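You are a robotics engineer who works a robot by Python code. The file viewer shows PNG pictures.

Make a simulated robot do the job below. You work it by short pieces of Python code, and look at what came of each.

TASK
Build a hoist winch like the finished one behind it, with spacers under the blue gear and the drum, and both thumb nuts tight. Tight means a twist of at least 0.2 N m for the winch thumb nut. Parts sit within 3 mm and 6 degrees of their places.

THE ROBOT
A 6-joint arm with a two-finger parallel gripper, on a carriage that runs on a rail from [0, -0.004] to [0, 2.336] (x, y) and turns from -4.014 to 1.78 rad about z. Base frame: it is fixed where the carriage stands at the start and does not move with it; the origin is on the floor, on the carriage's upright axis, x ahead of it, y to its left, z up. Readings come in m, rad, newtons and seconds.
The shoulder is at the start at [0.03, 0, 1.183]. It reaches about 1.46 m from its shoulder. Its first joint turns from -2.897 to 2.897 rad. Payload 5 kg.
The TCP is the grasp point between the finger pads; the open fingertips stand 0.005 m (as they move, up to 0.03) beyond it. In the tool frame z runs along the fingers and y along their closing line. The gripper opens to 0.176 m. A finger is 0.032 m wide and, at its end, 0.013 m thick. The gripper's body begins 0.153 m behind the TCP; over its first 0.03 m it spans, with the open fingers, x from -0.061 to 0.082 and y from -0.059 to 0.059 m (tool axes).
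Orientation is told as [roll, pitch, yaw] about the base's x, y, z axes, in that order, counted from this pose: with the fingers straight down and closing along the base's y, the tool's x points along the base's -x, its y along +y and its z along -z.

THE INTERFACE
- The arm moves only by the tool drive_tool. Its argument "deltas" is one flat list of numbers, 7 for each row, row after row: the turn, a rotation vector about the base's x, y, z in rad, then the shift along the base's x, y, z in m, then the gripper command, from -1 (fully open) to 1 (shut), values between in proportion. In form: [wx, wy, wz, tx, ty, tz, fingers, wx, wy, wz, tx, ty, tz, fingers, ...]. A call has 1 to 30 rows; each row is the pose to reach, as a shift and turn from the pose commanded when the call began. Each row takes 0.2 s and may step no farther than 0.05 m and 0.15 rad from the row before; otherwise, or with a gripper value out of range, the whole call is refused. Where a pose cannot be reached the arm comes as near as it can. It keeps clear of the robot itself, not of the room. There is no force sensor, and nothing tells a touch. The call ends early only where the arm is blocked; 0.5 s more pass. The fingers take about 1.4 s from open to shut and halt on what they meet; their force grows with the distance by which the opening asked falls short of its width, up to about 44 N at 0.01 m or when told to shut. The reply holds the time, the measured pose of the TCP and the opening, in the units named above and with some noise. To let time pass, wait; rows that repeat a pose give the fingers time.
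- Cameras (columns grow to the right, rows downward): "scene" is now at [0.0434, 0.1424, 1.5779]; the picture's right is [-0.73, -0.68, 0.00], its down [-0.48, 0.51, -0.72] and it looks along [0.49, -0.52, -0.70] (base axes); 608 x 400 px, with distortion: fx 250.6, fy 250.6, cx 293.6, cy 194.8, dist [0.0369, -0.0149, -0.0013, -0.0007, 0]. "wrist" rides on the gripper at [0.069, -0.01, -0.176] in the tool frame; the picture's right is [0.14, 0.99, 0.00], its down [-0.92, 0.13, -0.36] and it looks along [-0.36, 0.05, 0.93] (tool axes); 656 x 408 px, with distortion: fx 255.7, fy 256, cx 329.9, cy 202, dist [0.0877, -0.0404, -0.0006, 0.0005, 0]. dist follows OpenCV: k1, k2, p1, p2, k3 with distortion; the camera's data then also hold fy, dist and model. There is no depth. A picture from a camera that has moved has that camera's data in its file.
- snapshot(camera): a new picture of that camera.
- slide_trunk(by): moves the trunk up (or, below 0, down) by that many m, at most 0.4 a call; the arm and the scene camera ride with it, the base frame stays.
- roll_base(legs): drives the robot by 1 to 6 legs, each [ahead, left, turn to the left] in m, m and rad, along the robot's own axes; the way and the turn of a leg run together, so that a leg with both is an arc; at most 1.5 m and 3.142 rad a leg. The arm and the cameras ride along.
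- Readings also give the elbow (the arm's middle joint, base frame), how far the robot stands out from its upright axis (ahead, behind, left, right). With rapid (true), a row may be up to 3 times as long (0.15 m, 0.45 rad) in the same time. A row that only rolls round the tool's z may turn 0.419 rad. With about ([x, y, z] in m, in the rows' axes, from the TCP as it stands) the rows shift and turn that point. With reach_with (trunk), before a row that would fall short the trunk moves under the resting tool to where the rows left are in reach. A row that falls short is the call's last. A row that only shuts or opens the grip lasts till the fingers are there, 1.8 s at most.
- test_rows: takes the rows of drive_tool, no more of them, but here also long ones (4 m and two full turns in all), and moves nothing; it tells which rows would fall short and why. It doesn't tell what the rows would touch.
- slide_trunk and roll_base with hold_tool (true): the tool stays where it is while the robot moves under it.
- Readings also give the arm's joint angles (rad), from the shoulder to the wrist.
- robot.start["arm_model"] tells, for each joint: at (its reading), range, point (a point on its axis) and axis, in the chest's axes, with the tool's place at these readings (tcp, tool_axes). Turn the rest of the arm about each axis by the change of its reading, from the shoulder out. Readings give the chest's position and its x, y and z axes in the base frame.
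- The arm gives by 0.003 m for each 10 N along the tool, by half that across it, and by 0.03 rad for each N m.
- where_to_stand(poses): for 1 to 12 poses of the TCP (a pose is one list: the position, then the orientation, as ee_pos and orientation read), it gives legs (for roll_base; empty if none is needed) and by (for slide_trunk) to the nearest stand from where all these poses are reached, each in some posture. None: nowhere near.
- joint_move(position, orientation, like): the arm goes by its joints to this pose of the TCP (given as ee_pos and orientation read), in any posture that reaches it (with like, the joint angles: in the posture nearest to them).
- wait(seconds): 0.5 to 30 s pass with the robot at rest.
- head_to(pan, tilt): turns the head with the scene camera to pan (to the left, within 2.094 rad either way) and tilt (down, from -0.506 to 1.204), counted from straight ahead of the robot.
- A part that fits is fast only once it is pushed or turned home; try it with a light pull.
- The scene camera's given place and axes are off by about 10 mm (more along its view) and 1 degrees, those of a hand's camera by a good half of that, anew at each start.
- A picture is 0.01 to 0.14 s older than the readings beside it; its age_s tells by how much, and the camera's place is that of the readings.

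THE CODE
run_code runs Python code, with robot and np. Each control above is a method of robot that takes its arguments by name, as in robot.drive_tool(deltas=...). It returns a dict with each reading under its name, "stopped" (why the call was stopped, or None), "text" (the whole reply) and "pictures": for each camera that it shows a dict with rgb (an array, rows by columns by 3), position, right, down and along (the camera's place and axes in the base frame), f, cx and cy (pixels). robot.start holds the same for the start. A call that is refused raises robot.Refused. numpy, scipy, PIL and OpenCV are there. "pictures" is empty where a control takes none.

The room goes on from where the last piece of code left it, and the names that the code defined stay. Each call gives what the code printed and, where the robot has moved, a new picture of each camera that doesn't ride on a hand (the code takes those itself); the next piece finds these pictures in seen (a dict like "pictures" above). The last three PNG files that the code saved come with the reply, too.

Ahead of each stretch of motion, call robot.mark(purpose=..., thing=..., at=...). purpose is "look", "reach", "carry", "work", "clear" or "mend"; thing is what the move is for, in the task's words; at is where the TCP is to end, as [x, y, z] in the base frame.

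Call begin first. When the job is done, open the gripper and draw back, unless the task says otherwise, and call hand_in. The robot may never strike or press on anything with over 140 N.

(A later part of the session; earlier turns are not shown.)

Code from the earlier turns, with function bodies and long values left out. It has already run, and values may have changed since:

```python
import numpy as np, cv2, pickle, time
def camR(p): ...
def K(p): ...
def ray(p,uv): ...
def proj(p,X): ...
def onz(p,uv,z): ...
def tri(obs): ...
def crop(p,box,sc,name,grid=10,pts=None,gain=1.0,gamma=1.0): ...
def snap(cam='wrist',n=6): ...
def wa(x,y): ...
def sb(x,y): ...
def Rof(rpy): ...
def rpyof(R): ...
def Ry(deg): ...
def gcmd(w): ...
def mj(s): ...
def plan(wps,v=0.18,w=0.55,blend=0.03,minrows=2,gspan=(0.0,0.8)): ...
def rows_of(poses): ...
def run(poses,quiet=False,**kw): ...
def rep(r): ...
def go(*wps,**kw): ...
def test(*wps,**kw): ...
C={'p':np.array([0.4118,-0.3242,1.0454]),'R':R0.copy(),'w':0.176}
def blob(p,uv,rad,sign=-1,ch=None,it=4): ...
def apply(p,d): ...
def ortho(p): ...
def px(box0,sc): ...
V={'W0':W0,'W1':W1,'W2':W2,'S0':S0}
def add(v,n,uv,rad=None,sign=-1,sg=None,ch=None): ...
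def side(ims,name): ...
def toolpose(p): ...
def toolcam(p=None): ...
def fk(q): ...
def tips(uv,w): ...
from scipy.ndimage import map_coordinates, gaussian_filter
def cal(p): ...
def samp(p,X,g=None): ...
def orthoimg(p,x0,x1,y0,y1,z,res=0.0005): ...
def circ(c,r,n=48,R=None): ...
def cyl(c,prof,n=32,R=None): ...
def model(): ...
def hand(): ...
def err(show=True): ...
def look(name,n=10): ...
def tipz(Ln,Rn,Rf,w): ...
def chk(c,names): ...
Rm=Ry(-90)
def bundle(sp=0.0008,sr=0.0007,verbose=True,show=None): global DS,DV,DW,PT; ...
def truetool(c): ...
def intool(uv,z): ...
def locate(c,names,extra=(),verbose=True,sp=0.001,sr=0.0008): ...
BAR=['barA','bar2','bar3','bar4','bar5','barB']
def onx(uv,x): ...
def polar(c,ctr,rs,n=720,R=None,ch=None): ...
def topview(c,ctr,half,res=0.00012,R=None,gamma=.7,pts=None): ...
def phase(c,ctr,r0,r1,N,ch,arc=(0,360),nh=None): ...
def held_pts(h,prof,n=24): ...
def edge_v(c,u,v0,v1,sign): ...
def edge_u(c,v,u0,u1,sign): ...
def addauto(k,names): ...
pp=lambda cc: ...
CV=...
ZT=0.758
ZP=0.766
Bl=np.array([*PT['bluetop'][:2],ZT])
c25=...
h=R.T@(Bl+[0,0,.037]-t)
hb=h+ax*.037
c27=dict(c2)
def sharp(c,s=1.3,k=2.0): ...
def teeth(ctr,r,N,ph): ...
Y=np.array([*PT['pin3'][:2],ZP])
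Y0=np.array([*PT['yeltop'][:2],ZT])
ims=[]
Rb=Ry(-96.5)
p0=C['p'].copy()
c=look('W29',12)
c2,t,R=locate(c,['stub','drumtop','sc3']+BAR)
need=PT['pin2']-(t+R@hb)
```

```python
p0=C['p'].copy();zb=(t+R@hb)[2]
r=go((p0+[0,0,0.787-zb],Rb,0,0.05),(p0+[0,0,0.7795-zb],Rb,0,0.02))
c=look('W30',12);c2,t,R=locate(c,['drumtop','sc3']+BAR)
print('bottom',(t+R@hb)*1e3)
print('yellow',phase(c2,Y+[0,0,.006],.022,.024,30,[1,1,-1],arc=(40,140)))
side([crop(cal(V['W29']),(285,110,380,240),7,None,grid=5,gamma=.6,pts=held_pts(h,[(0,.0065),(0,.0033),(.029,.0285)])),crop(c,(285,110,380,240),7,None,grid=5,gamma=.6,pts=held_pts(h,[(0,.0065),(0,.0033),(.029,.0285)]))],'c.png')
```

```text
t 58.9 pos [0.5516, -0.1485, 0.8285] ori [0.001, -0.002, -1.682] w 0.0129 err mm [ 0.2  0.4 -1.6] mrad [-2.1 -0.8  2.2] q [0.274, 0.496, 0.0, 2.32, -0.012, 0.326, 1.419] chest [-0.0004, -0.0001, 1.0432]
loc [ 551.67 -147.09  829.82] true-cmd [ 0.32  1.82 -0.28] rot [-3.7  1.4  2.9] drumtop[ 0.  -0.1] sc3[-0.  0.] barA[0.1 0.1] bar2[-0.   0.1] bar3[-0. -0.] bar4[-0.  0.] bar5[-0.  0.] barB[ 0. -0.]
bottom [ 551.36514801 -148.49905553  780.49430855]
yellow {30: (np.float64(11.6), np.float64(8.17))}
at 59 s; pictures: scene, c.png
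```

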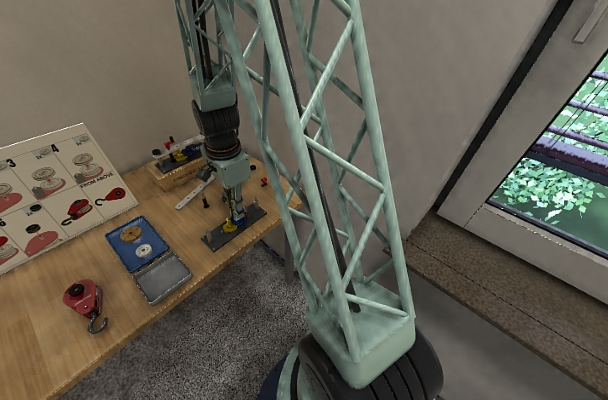

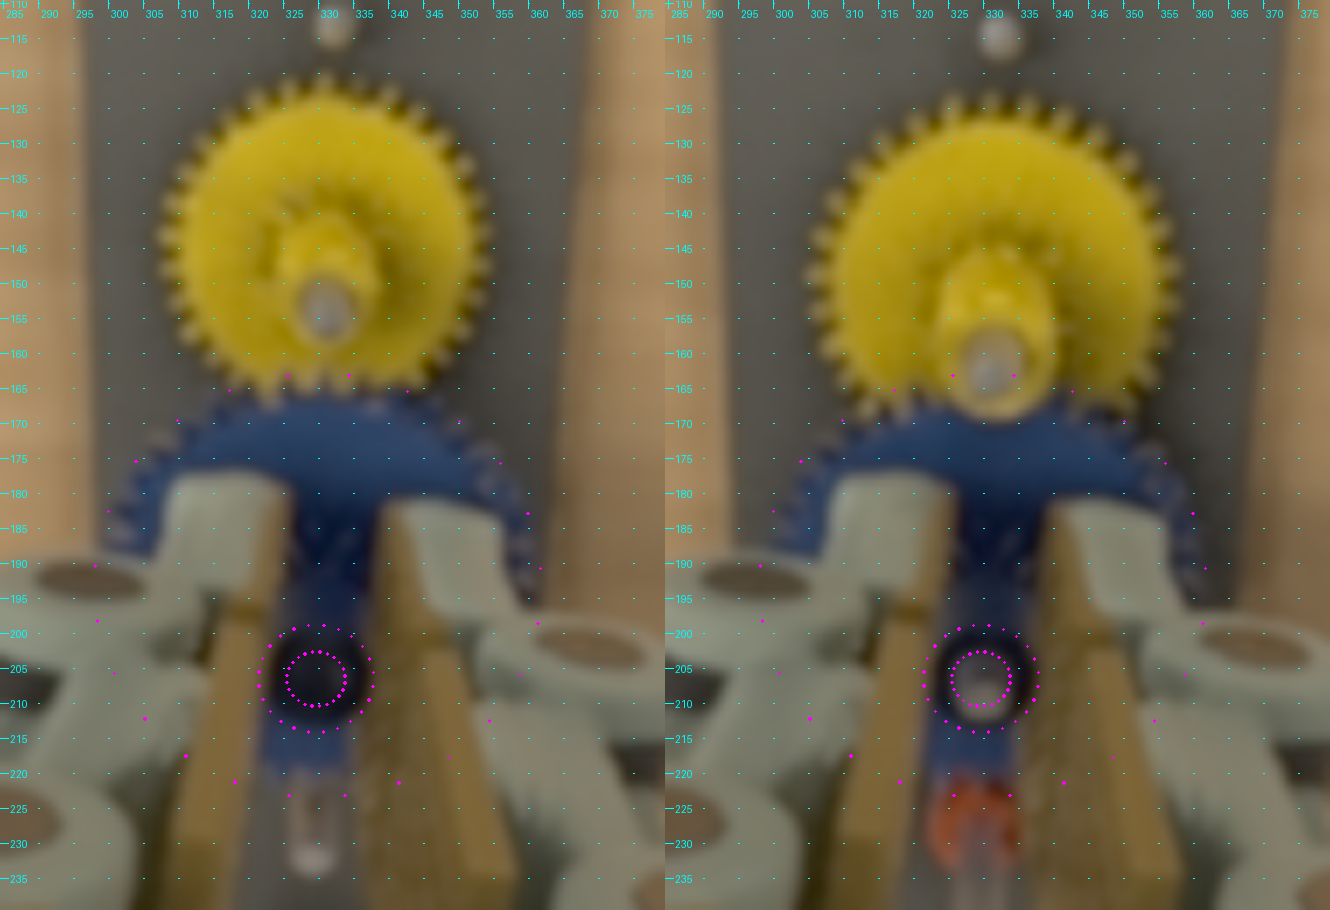

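```python
p0=C['p'].copy();zb=(t+R@hb)[2]
r=go((p0+[0,0,0.7753-zb],Rb,0,0.015))
c=look('W31',12);c2,t,R=locate(c,['drumtop','sc3']+BAR)
print('bottom',(t+R@hb)*1e3)
print('yellow',phase(c2,Y+[0,0,.006],.022,.024,30,[1,1,-1],arc=(40,140)))
ims=[crop(c,(285,110,380,240),7,None,grid=5,gamma=.6,pts=held_pts(h,[(0,.0065),(0,.0033),(.029,.0285)]))]
if (t+R@hb)[2]<0.7768:
    robot.mark(purpose='clear',thing='blue gear',at=[0.551,-0.149,0.875])
    r=run([(C['p'].copy(),Rb,0.045)])
    c=look('W32',32);c32,t,R=locate(c,['sc3']+BAR)
    B2=np.array([*PT['pin2'][:2],ZP+.009])
    ims.append(crop(c,(285,110,380,240),7,None,grid=5,gamma=.6,pts=proj(c32,cyl(B2,[(.037,.0065),(.008,.0285)],24))))
    print('blue',phase(c32,B2+[0,0,.005],.026,.028,36,[-1,-1,0],arc=(50,130)))
    topview(sharp(c32),B2+[0,0,.016],.016,res=.00006,gamma=.6,pts=teeth(B2,.0125,12,9.3)).save('b.png')
side(ims,'c.png')
```

```text
t 59.9 pos [0.5507, -0.1486, 0.8241] ori [-0.001, -0.002, -1.682] w 0.0129 err mm [-0.7  0.3 -0.8] mrad [-1.9  1.2  2.2] q [0.274, 0.504, 0.0, 2.321, -0.012, 0.316, 1.417] chest [-0.0002, -0.0001, 1.0431]
loc [ 551.82 -147.24  824.7 ] true-cmd [ 0.47  1.67 -0.2 ] rot [-3.2  0.9  2.9] drumtop[-0.2  0.1] sc3[ 0.1 -0. ] barA[ 0.1 -0. ] bar2[-0.  0.] bar3[-0.  -0.1] bar4[0.  0.1] bar5[ 0. -0.] barB[ 0. -0.]
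bottom [ 551.53947793 -148.63085274  775.38048328]
yellow {30: (np.float64(11.65), np.float64(8.97))}
t 60.6 pos [0.5506, -0.1485, 0.8241] ori [-0.001, -0.002, -1.682] w 0.0443 err mm [-0.8  0.4 -0.8] mrad [-1.9  1.2  2.2] q [0.274, 0.504, 0.0, 2.321, -0.012, 0.318, 1.419] chest [-0.0003, -0.0001, 1.0431]
loc [ 551.83 -147.19  824.79] true-cmd [ 0.48  1.72 -0.11] rot [-3.4  1.5  2.8] sc3[ 0. -0.] barA[0.1 0. ] bar2[-0.1  0.1] bar3[-0.  -0.1] bar4[-0.   0.1] bar5[ 0. -0.] barB[ 0. -0.]
blue {36: (np.float64(4.97), np.float64(9.45))}
at 61 s; pictures: scene, b.png, c.png
```

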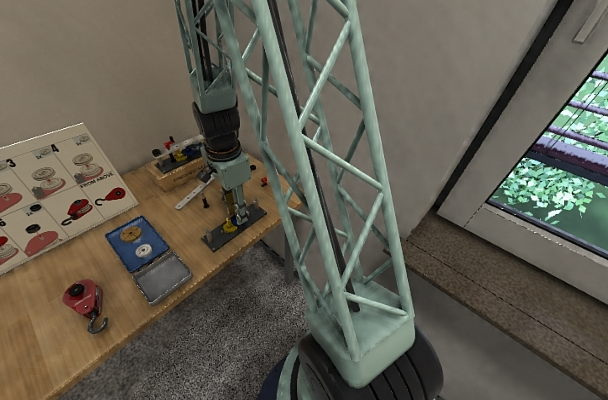

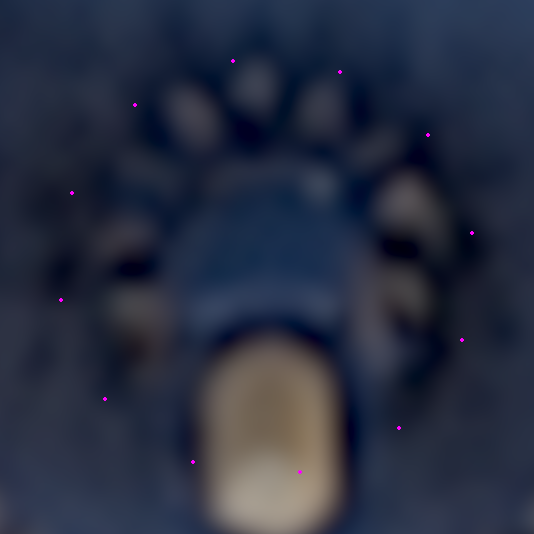

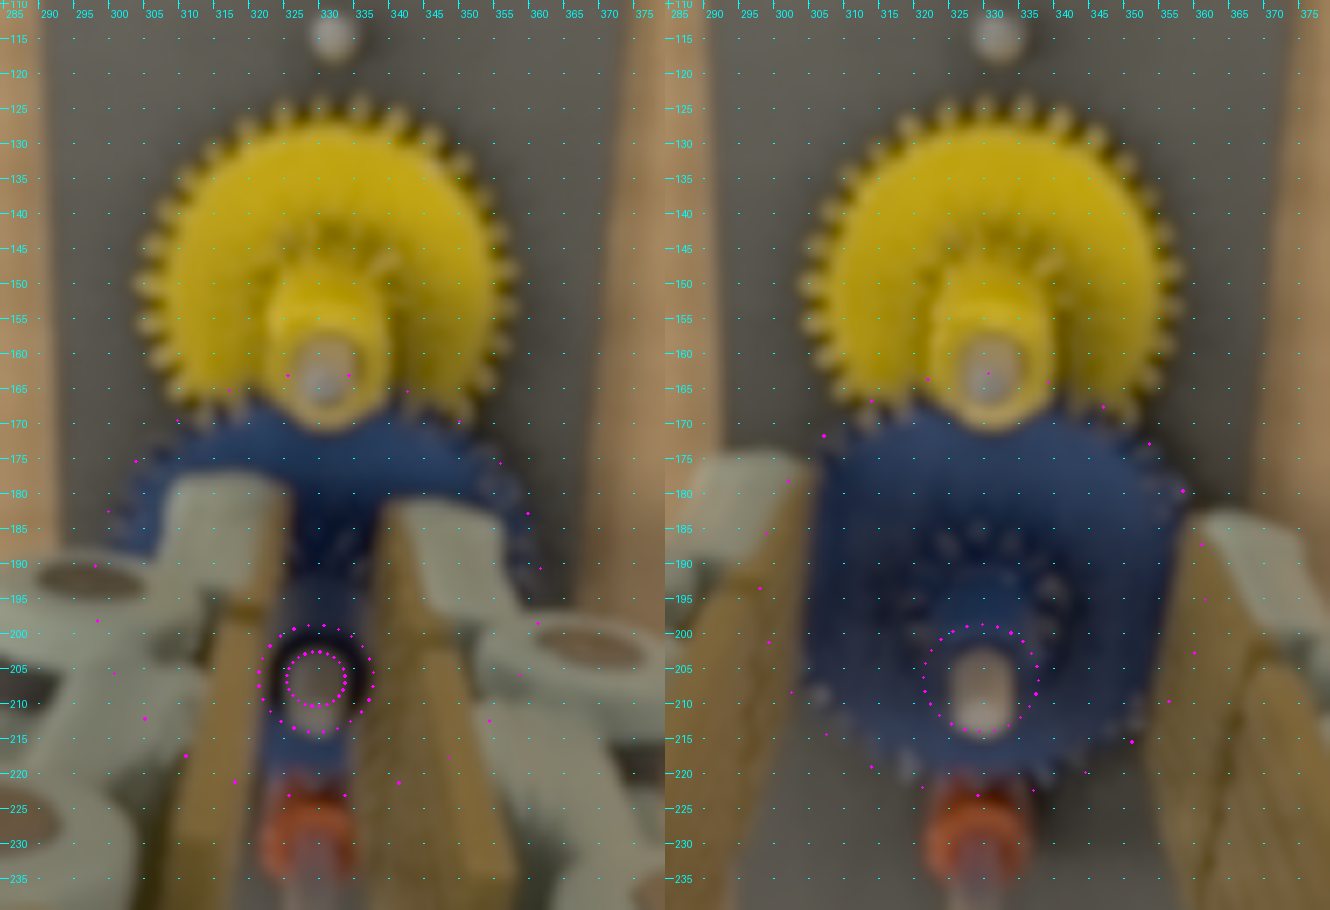

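```python
p0=C['p'].copy()
OFF=np.array([0.0006,0.0014,-0.0006])
Dm=np.array([*PT['drumtop'][:2],ZT])
g=np.array([*Dm[:2],0.828])-OFF
robot.mark(purpose='reach',thing='drum',at=[g[0],g[1],0.791])
r=go(([p0[0],p0[1],0.860],Rb,0.045,0.13),([p0[0]+0.02,p0[1]-0.01,0.872],Ry(-95),0.055),([g[0]-0.012,g[1]+0.003,0.862],Rm,0.078),([g[0],g[1],0.845],Rm,0.078),(g,Rm,0.078,0.07),v=0.16)
c=look('W33',16);c33,t,R=locate(c,['drumtop','sc2','stub']+BAR)
print('drum',phase(c33,Dm+[0,0,.005],.026,.028,36,[-1,0,1],arc=(50,130)),phase(c33,Dm+[0,0,.005],.026,.028,36,[-1,-1,-1],arc=(50,130)))
crop(c,(0,0,656,408),2,'a.png',grid=50,pts=pp(c33))
crop(c,(280,140,385,240),10,'b.png',grid=10,gamma=.7,pts=proj(c33,cyl(Dm,[(.028,.0235),(.028,.003),(.008,.0285)],24)))
```

```text
t 63.0 pos [0.6742, -0.2004, 0.8258] ori [-0.001, 0.0, -1.57] w 0.0783 err mm [-0.3  0.6 -2.8] mrad [-0.   1.   0.8] q [0.302, 0.609, 0.0, 2.028, 0.005, 0.504, 1.265] chest [-0.0002, -0.0001, 1.0431]
skip sc2
loc [ 675.64 -199.18  827.18] true-cmd [ 1.14  1.77 -1.42] rot [ 2.  -0.8 -0.4] drumtop[-0.2 -0.6] stub[-0.1  0.2] barA[0.1 0. ] bar2[-0.  -0.1] bar3[-0. -0.] bar4[ 0.1 -0. ] bar5[0.1 0.1]
drum {36: (np.float64(1.28), np.float64(0.1))} {36: (np.float64(4.52), np.float64(7.93))}
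at 63 s; pictures: scene, a.png, b.png
```

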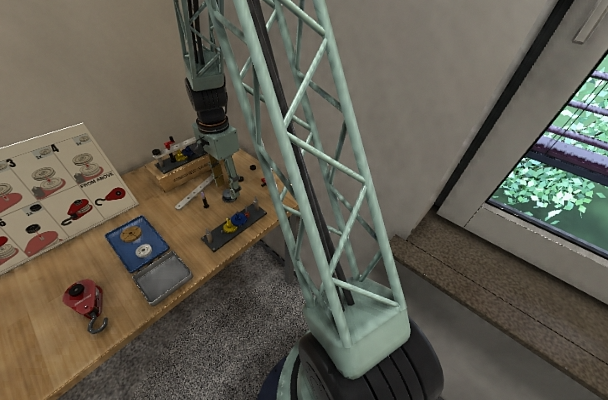

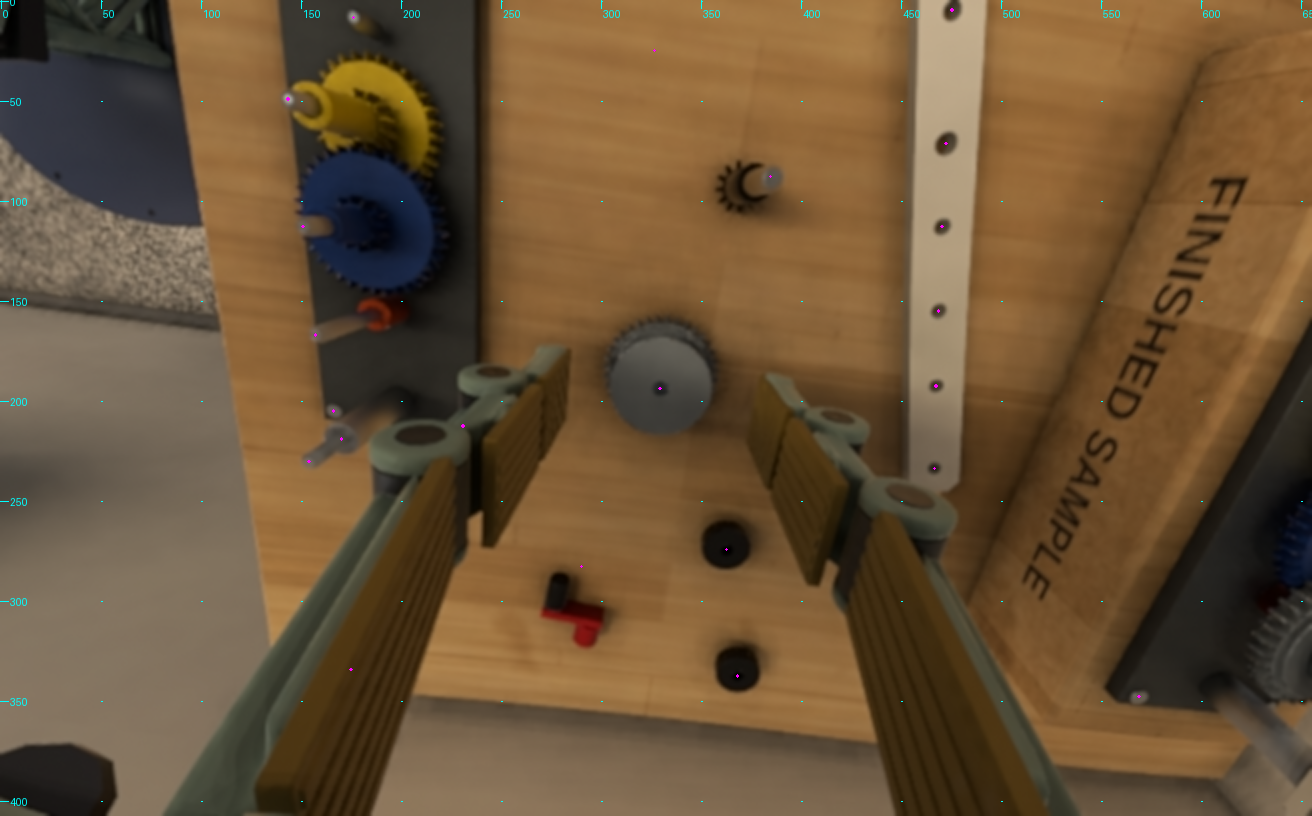

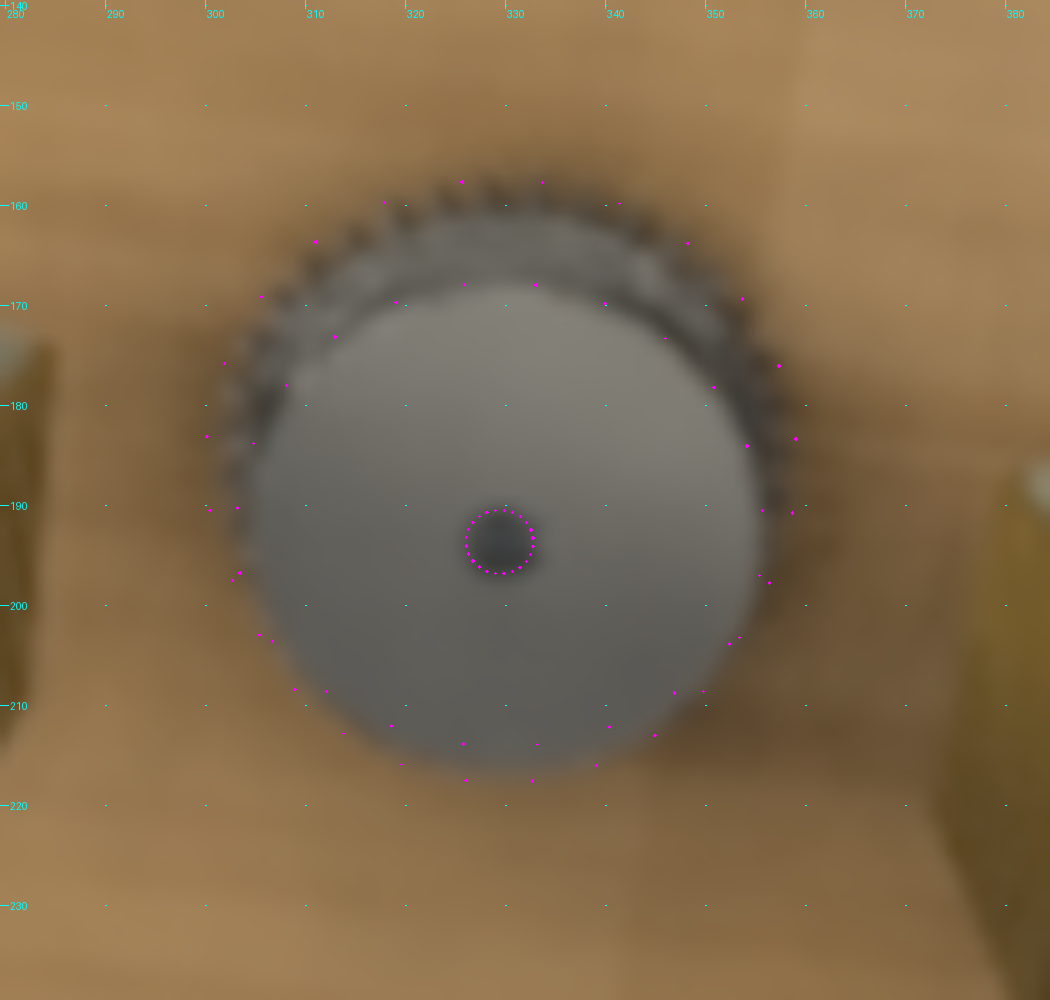

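```python
g=np.array([*Dm[:2],0.7903])-[0.0009,0.0017,-0.0010]
r=go((g,Rm,0.074),v=0.07)
c=look('W34',16);c34,t,R=locate(c,['drumtop']+BAR)
ph=lambda cc,ct:[phase(cc,ct+[0,0,z],.0255,.0275,36,ch,arc=(50,130))[36] for z,ch in((.005,[-1,0,1]),(.003,[-1,-1,-1]),(.008,[1,1,1]))]
print(ph(c34,Dm))
r=run([(C['p'].copy(),Rm,0.03)])
c=look('W35',16);c35,t,R=locate(c,BAR+['sc2'][:0])
b=blob(c,proj(c35,Dm+[0,0,.028])[0],6.5);X=onz(c35,[b],ZT+.028)[0];print(X*1e3)
h=R.T@(X-t);hb=h+R.T@[0,0,-.028];print(h*1e3,hb*1e3)
print(ph(c35,X-[0,0,.028]))
side([crop(c34,(280,150,385,250),7,None,grid=10,gamma=.7,pts=proj(c34,cyl(Dm,[(.028,.0235),(.028,.003),(.008,.028)],24))),crop(c35,(280,150,385,250),7,None,grid=10,gamma=.7,pts=held_pts(h,[(0,.0235),(0,.003),(.02,.028)]))],'a.png')
Sh=np.array([*PT['shafttop'][:2],ZT])
side([topview(sharp(c35),Dm+[0,0,.006],.031,res=.0001,pts=teeth(Dm,.0295,36,8.5)),topview(c33,Sh+[0,0,.006],.015,res=.00005,pts=teeth(Sh,.0125,12,0)),topview(c34,Sh+[0,0,.006],.015,res=.00005,pts=teeth(Sh,.0125,12,0))],'b.png')
```

```text
t 64.5 pos [0.6745, -0.2006, 0.7896] ori [-0.001, 0.0, -1.57] w 0.0748 err mm [ 0.3  0.7 -1.7] mrad [-0.   1.   0.8] q [0.304, 0.66, 0.0, 2.04, 0.005, 0.442, 1.264] chest [-0.0002, -0.0001, 1.0431]
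loc [ 675.27 -199.62  790.23] true-cmd [ 1.07  1.64 -1.07] rot [2.3 0.  0.1] drumtop[-0.4 -0.3] barA[ 0.1 -0. ] bar2[ 0.1 -0.2] bar3[-0.1  0. ] bar4[0.1 0.1] bar5[0.1 0.3]
[(np.float64(1.76), np.float64(0.13)), (np.float64(5.99), np.float64(6.38)), (np.float64(12.29), np.float64(1.96))]
t 65.4 pos [0.6744, -0.2006, 0.7899] ori [-0.001, 0.0, -1.57] w 0.0562 err mm [ 0.2  0.7 -1.4] mrad [-0.   1.   0.8] q [0.302, 0.66, 0.0, 2.04, 0.005, 0.442, 1.264] chest [-0.0003, -0.0001, 1.0431]
loc [ 675.41 -199.66  790.44] true-cmd [ 1.21  1.6  -0.86] rot [2.4 0.  0.6] barA[-0.  0.] bar2[-0.  -0.1] bar3[-0.1  0. ] bar4[ 0. -0.] bar5[0.1 0.1]
[ 675.70691728 -199.78610328  786.        ]
[-0.13768702  0.29559914  4.43551484] [-0.20422466  0.29595547 32.43543578]
[(np.float64(1.62), np.float64(0.9)), (np.float64(6.43), np.float64(7.12)), (np.float64(10.78), np.float64(2.91))]
at 65 s; pictures: scene, a.png, b.png
```

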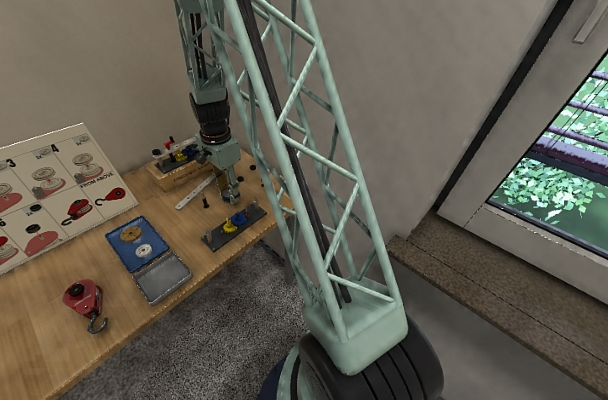

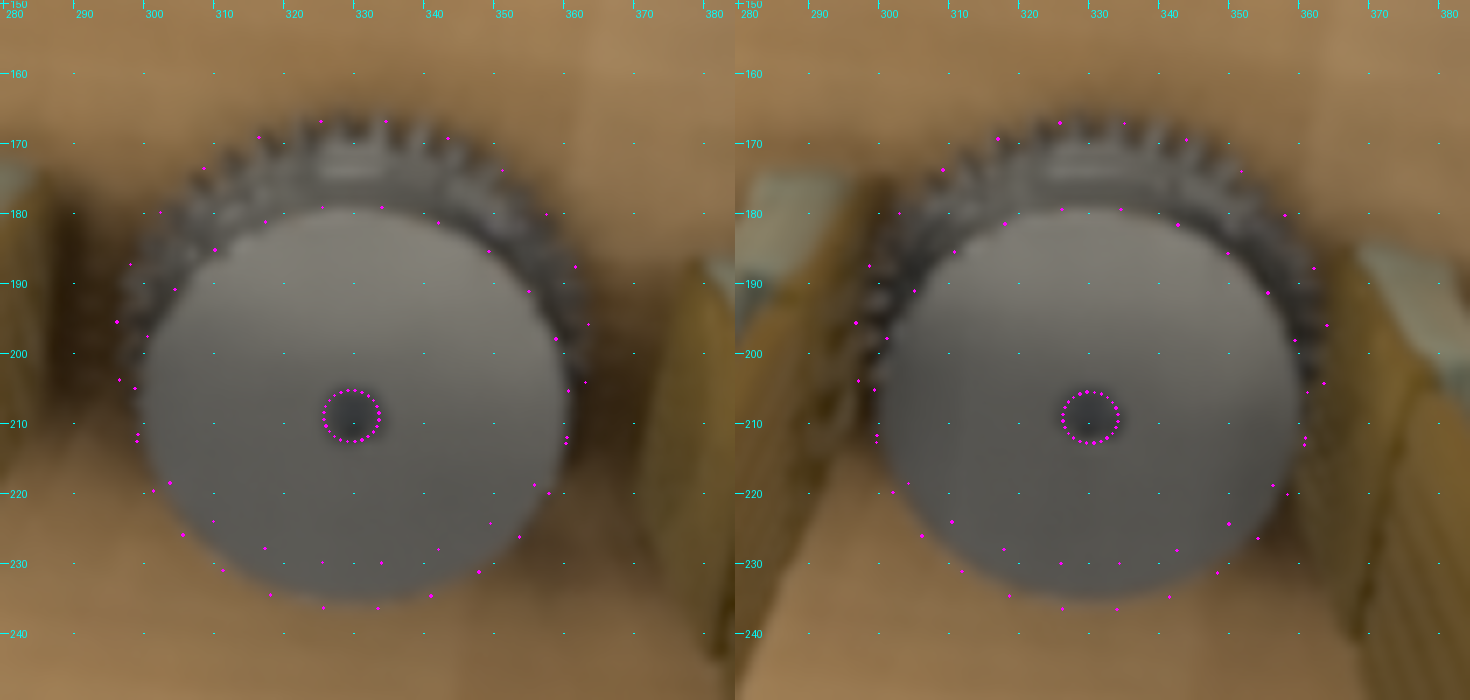

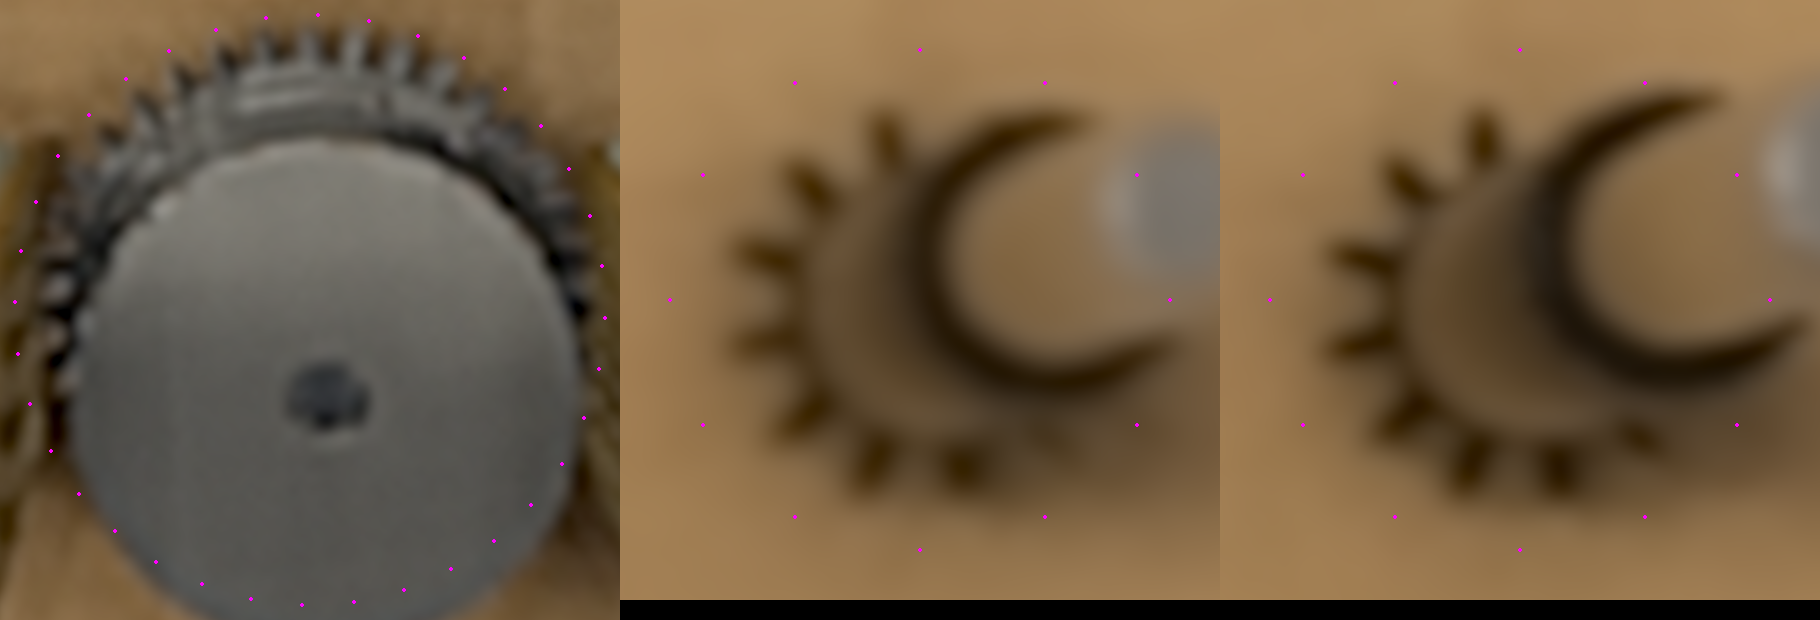

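```python
h=np.array([-0.0001,0.0002,0.00444]);hb=np.array([-0.00017,0.0002,0.03244])
Rd=Ry(-93.4);wd=0.03
OFF=np.array([0.0006,0.0014,-0.0010])
g=PT['pin1']+[0,0,0.003]-Rd@hb-OFF;print(g)
robot.mark(purpose='carry',thing='drum',at=[g[0],g[1],0.817])
p0=C['p'].copy()
r=go(([p0[0]-0.002,p0[1],0.845],Rm,wd),([0.645,-0.197,0.874],Ry(-91),wd),([g[0]+0.012,g[1]-0.001,0.876],Rd,wd),([g[0],g[1],0.870],Rd,wd,0.08),(g,Rd,wd,0.03),v=0.15)
c=look('W36',24);c2,t,R=locate(c,['stub']+BAR)
print('need',(PT['pin1']-(t+R@hb))*1e3)
print(ph(c2,t+R@hb))
crop(c,(280,70,390,250),6,'c.png',grid=10,gamma=.6,pts=held_pts(h,[(0,.0235),(0,.003),(.02,.028)]))
side([topview(sharp(c2),B2+[0,0,.016],.016,res=.00006,gamma=.55,pts=teeth(B2,.0125,12,19.4)),topview(sharp(c2),t+R@hb+[0,0,.006],.031,res=.0001,pts=teeth(t+R@hb,.0295,36,8.5))],'b.png')
```

```text
[ 0.55080005 -0.18572981  0.85791885]
t 68.2 pos [0.5502, -0.1845, 0.8554] ori [-0.003, 0.0, -1.631] w 0.0562 err mm [-0.6  1.2 -2.5] mrad [ 0.2  3.  -0.9] q [0.34, 0.459, 0.0, 2.283, -0.007, 0.401, 1.295] chest [-0.0002, -0.0001, 1.0431]
loc [ 551.33 -184.08  857.14] true-cmd [ 0.53  1.65 -0.78] rot [-1.4  1.4  1.3] stub[ 0.  -0.1] barA[0.1 0. ] bar2[0.  0.1] bar3[ 0. -0.] bar4[-0.1  0.1] bar5[-0.  0.] barB[-0.  0.]
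need [ 0.11676148 -0.20729368 -3.21767685]
[(np.float64(1.24), np.float64(2.44)), (np.float64(17.49), np.float64(2.68)), (np.float64(9.09), np.float64(8.79))]
at 68 s; pictures: scene, c.png, b.png
```

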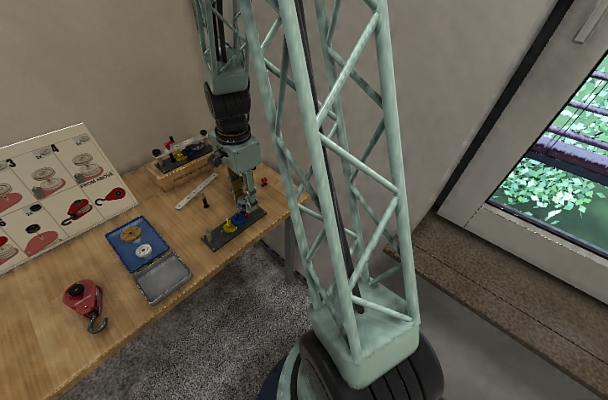

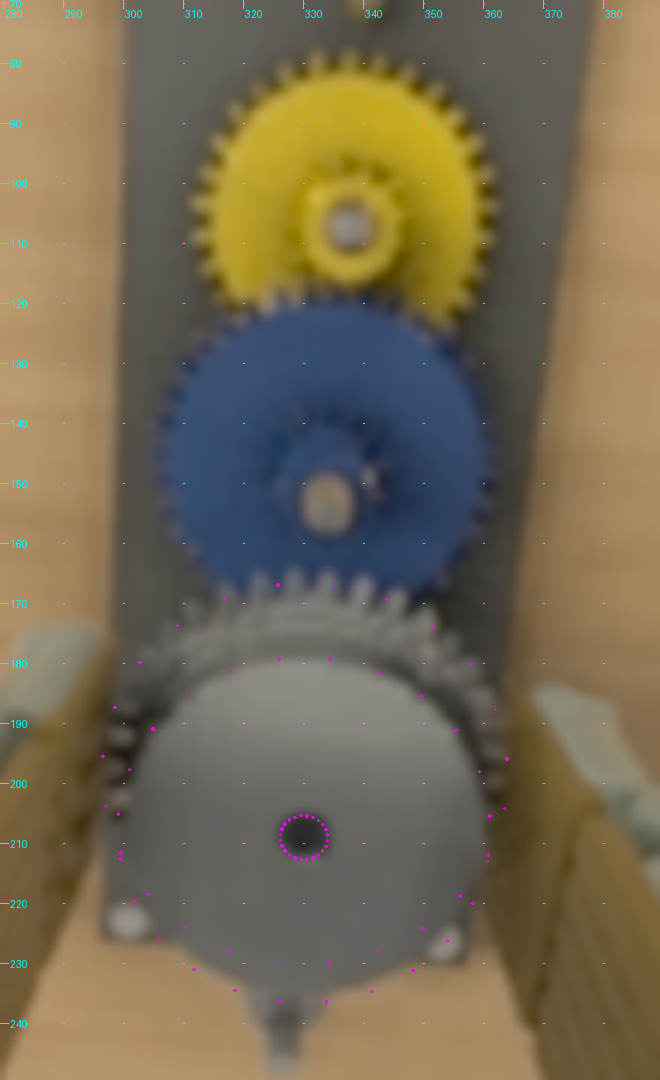

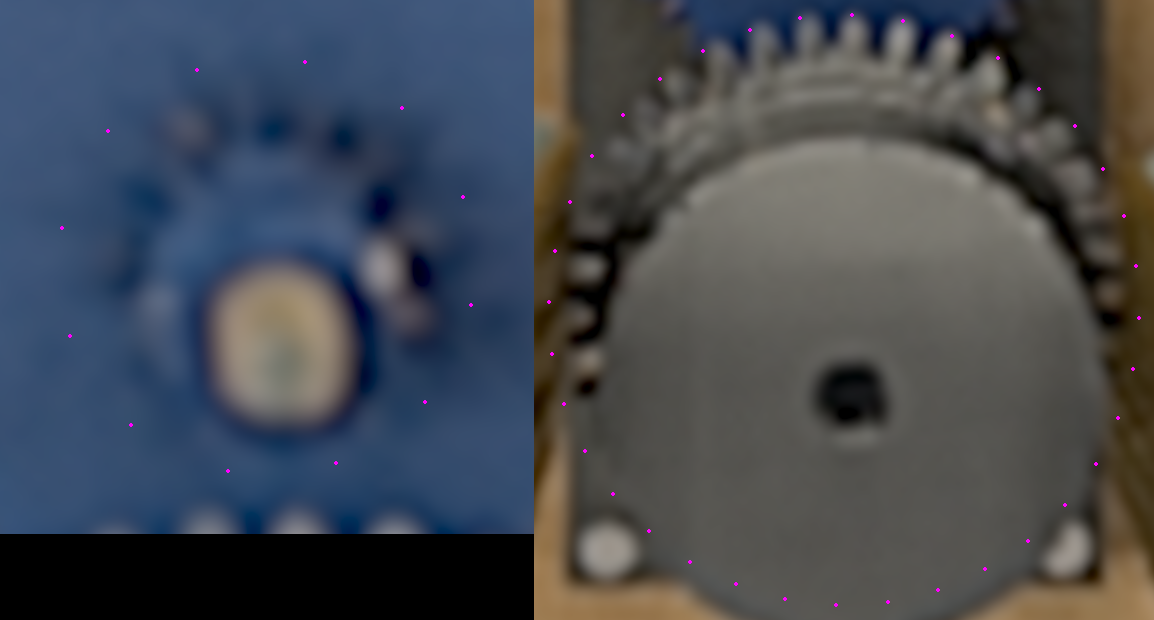

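```python
Rd=Ry(-92.3);p0=C['p'].copy()
r=go((p0+[0.0001,-0.0001,-0.014],Rd,wd,0.02))
c=look('W37',12);c2,t,R=locate(c,['stub']+BAR)
need=PT['pin1']-(t+R@hb);print('need',need*1e3)
b=blob(c,(330,209),6.5);print(b,blob(cal(V['W36']),(330,209),6.5))
if need[2]>0.009 and abs(b[1]-209)<0.8:
    p0=C['p'].copy();zb=(t+R@hb)[2]
    r=go((p0+[need[0]*.5,need[1]*.5,0.796-zb],Rd,wd,0.04),(p0+[need[0]*.5,need[1]*.5,0.7885-zb],Rd,wd,0.02))
    c=look('W38',12);c2,t,R=locate(c,['stub']+BAR)
    print('bottom',(t+R@hb)*1e3)
crop(c,(280,70,390,250),6,'c.png',grid=10,gamma=.6,pts=held_pts(h,[(0,.0235),(0,.003),(.02,.028)]))
```

```text
t 69.9 pos [0.55, -0.1847, 0.8427] ori [0.001, -0.003, -1.612] w 0.0562 err mm [-0.9  1.1 -1.2] mrad [-3.  -0.9 -1.1] q [0.34, 0.482, 0.0, 2.29, -0.009, 0.37, 1.279] chest [-0.0003, -0.0001, 1.0432]
loc [ 551.8  -184.25  843.43] true-cmd [ 0.9   1.58 -0.49] rot [-3.5  0.3 -0.5] stub[ 0. -0.] barA[ 0. -0.] bar2[ 0. -0.] bar3[-0.1  0. ] bar4[0. 0.] bar5[-0.   0.1] barB[ 0. -0.]
need [-0.39154742  0.03311124 10.48896752]
(np.float64(330.3485843395025), np.float64(208.73449635744817)) (np.float64(330.2420588432925), np.float64(208.64460004943226))
t 71.5 pos [0.5506, -0.1852, 0.8219] ori [0.001, -0.002, -1.614] w 0.0562 err mm [-0.1  0.6  0.5] mrad [-2.  -0.9 -3.1] q [0.342, 0.515, 0.0, 2.3, -0.002, 0.325, 1.274] chest [-0.0003, 0.0, 1.0432]
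loc [ 551.85 -184.24  822.57] true-cmd [1.15 1.58 1.14] rot [-1.9 -3.8 -3.6] stub[ 0. -0.] barA[ 0.1 -0. ] bar2[0.1 0. ] bar3[-0.  0.] bar4[-0.1 -0. ] bar5[-0.1  0.1] barB[ 0. -0.]
bottom [ 552.16844182 -184.47918969  790.13255964]
at 72 s; pictures: scene, c.png
```

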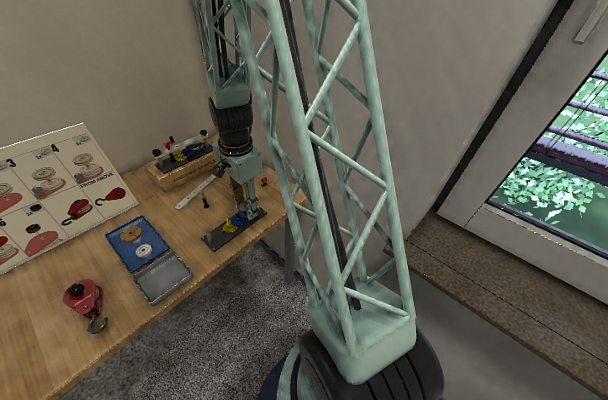

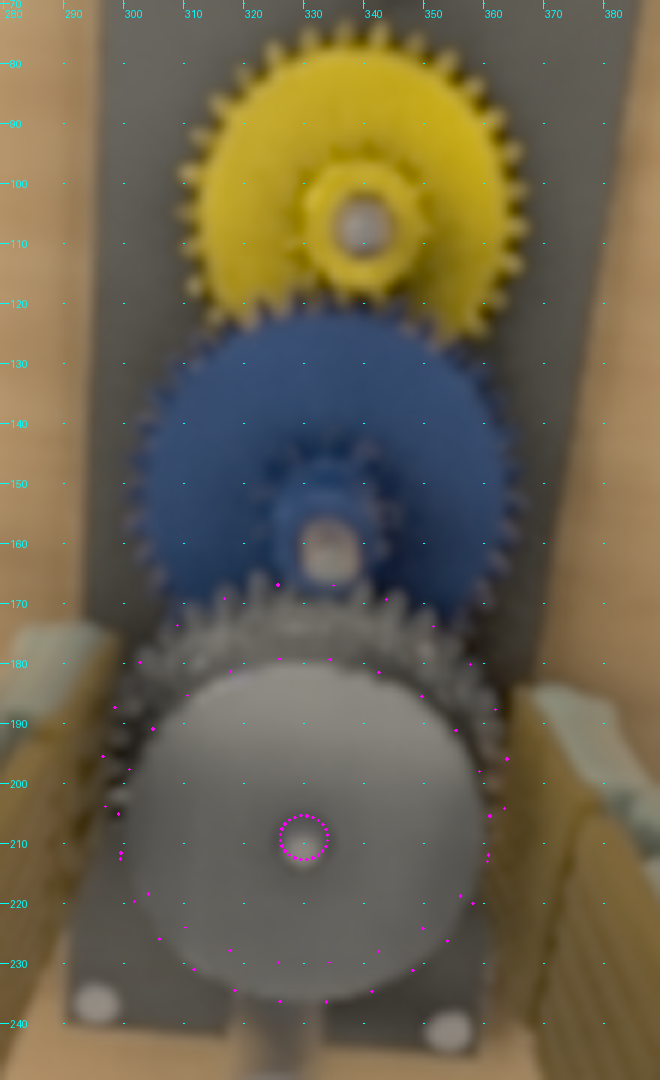

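```python
c38=dict(c2);c38['rgb']=snap('wrist',48)['rgb']
c37=locate(cal(V['W37']),['stub']+BAR,verbose=False)[0];c36=locate(cal(V['W36']),['stub']+BAR,verbose=False)[0]
for cc in (c36,c37,c38):
    print('yellow',phase(cc,Y+[0,0,.006],.022,.024,30,[1,1,-1],arc=(20,160)),'blue',phase(cc,B2+[0,0,.006],.026,.028,36,[-1,-1,0],arc=(50,130)))
print('drum',ph(c38,t+R@hb))
ims=[topview(sharp(cc,1.2,1.5),B2+[0,0,.015],.017,res=.00008,gamma=.55,pts=teeth(B2,.0125,12,19.4)) for cc in (c32,c36,c37,c38)]
side(ims,'a.png')
ims=[topview(sharp(cc,1.2,1.5),B2+[0,0,.015],.017,res=.00008,gamma=.55,pts=teeth(B2,.0125,12,19.4)) for cc in (c33,c34,c35)]
side(ims,'b.png')
side([crop(c37,(290,125,375,250),9,None,grid=10,gamma=.6,pts=held_pts(h,[(0,.0235),(0,.003),(.02,.028)])),crop(c38,(290,125,375,250),9,None,grid=10,gamma=.6,pts=held_pts(h,[(0,.0235),(0,.003),(.02,.028)]))],'c.png')
```

```text
yellow {30: (np.float64(11.19), np.float64(9.14))} blue {36: (np.float64(5.02), np.float64(9.98))}
yellow {30: (np.float64(14.57), np.float64(9.01))} blue {36: (np.float64(6.57), np.float64(9.9))}
yellow {30: (np.float64(17.23), np.float64(2.0))} blue {36: (np.float64(9.15), np.float64(3.86))}
drum [(np.float64(0.9), np.float64(3.46)), (np.float64(9.7), np.float64(3.74)), (np.float64(8.42), np.float64(9.56))]
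at 72 s; pictures: a.png, b.png, c.png
```

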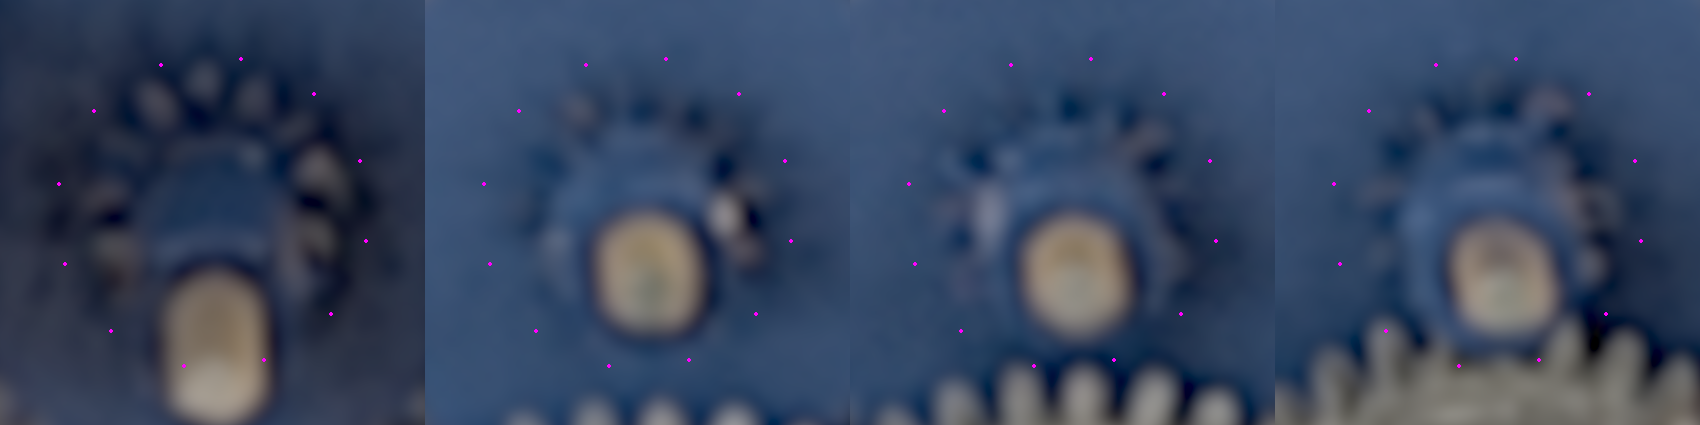

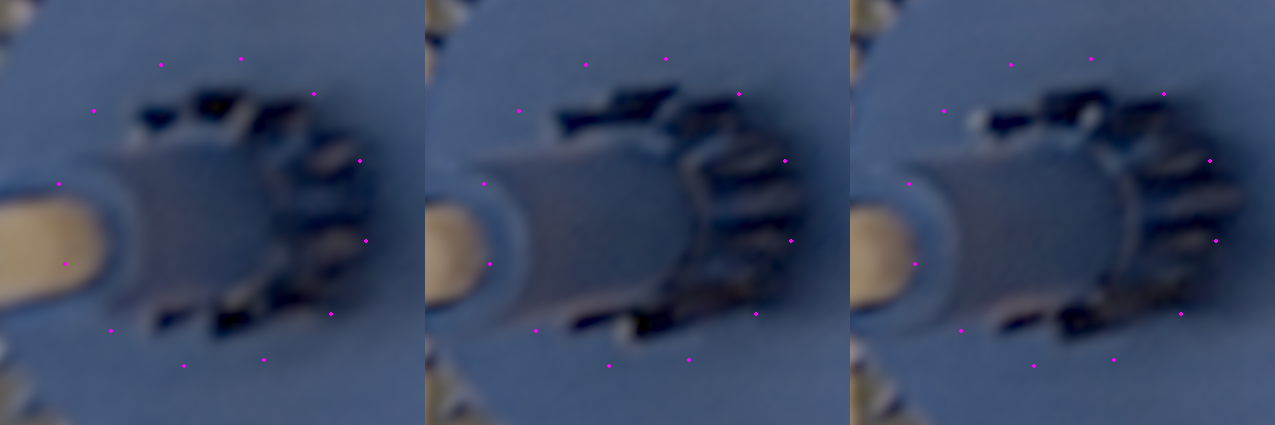

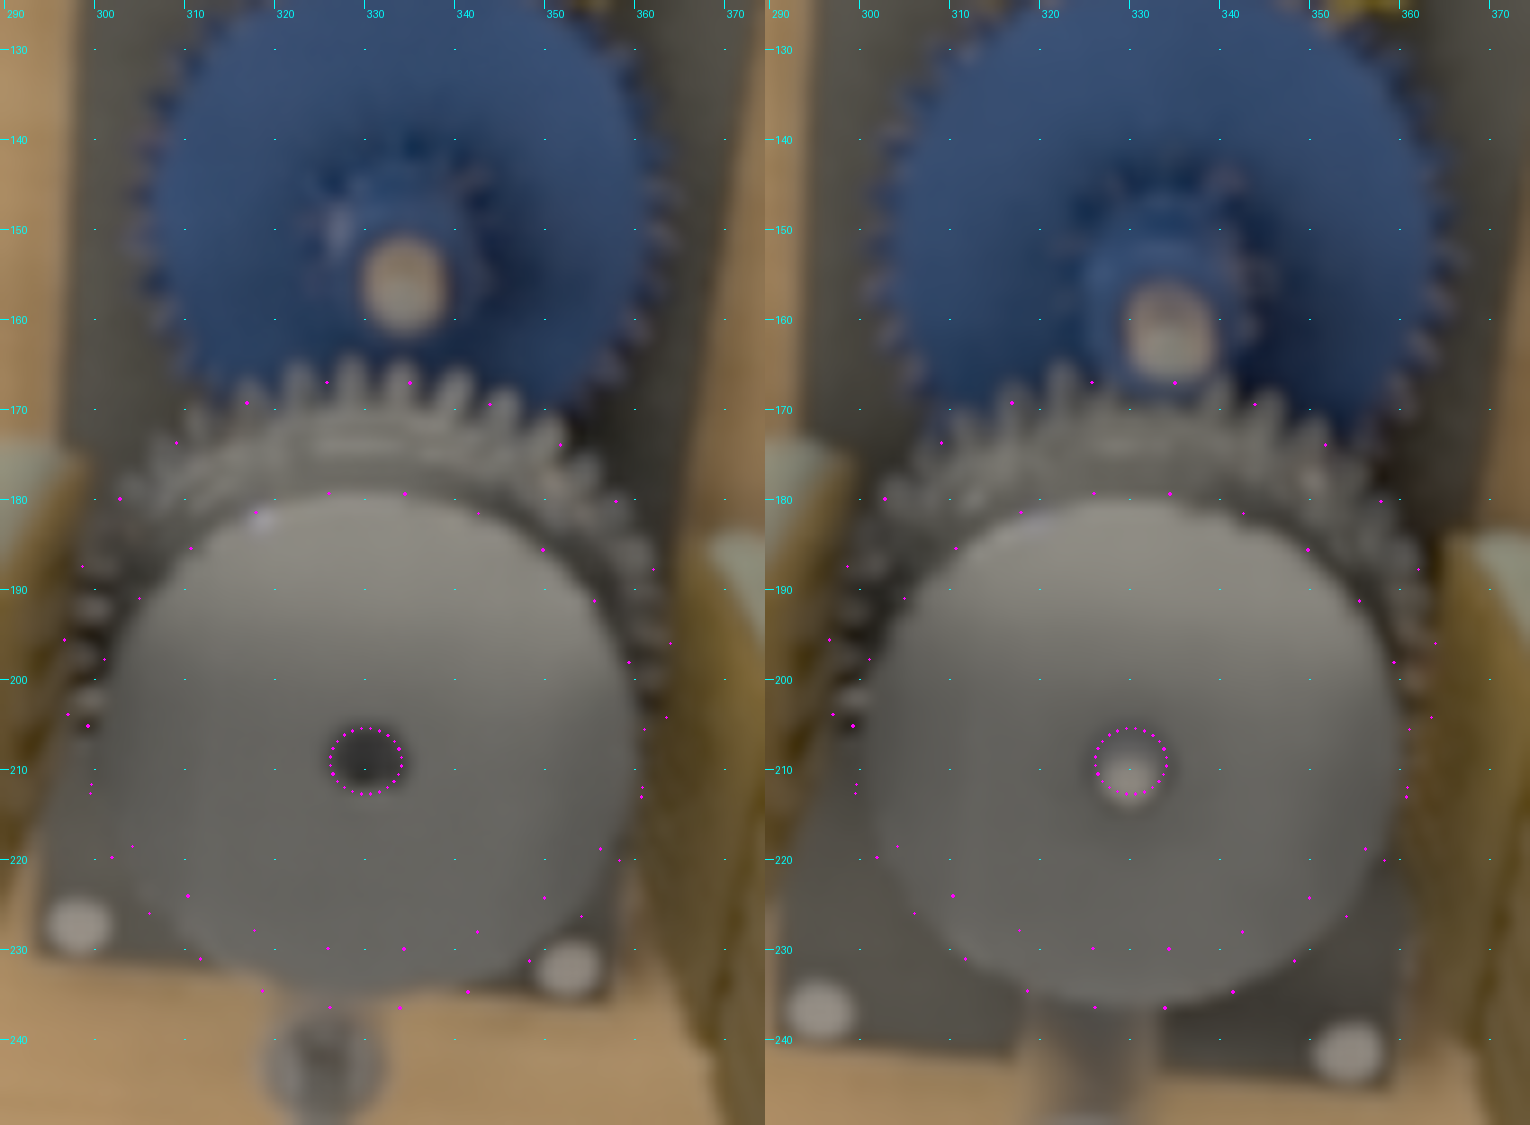

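```python
p0=C['p'].copy()
r=run([(p0+[0,0,-0.0005],Ry(-93.5),wd),(p0+[0,0,-0.001],Ry(-94.8),wd),(p0+[0,0,-0.002],Ry(-94.0),wd),(p0+[0,0,-0.003],Ry(-92.8),wd)])
c=look('W39',16);c2,t,R=locate(c,['stub','sc1','sc2']+BAR)
print('bottom',(t+R@hb)*1e3)
cc=c2;print('yellow',phase(cc,Y+[0,0,.006],.022,.024,30,[1,1,-1],arc=(20,160)),'blue',phase(cc,B2+[0,0,.006],.026,.028,36,[-1,-1,0],arc=(50,130)))
side([crop(c38,(290,125,375,250),8,None,grid=10,gamma=.6,pts=held_pts(h,[(0,.0235),(0,.003),(.02,.028)])),crop(c2,(290,125,375,250),8,None,grid=10,gamma=.6,pts=held_pts(h,[(0,.0235),(0,.003),(.02,.028)]))],'c.png')
```

```text
t 72.7 pos [0.5502, -0.1848, 0.8178] ori [0.007, -0.005, -1.627] w 0.0562 err mm [-0.5  1.  -0.6] mrad [-5.4 -6.7 -7.3] q [0.339, 0.52, 0.0, 2.307, -0.012, 0.307, 1.297] chest [-0.0004, -0.0001, 1.0431]
loc [ 551.13 -183.62  816.74] true-cmd [ 0.42  2.19 -1.69] rot [ -5.  -11.3  -8.3] stub[-0.2  0.1] sc1[-0.  -0.5] sc2[ 0.1 -0.4] barA[ 0.1 -0. ] bar2[0.  0.1] bar3[-0.  0.] bar4[0.  0.1] bar5[-0.   0.1] barB[ 0.1 -0. ]
bottom [ 551.68197002 -183.96465186  784.30566244]
yellow {30: (np.float64(15.12), np.float64(0.78))} blue {36: (np.float64(6.61), np.float64(0.39))}
at 73 s; pictures: scene, c.png
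```

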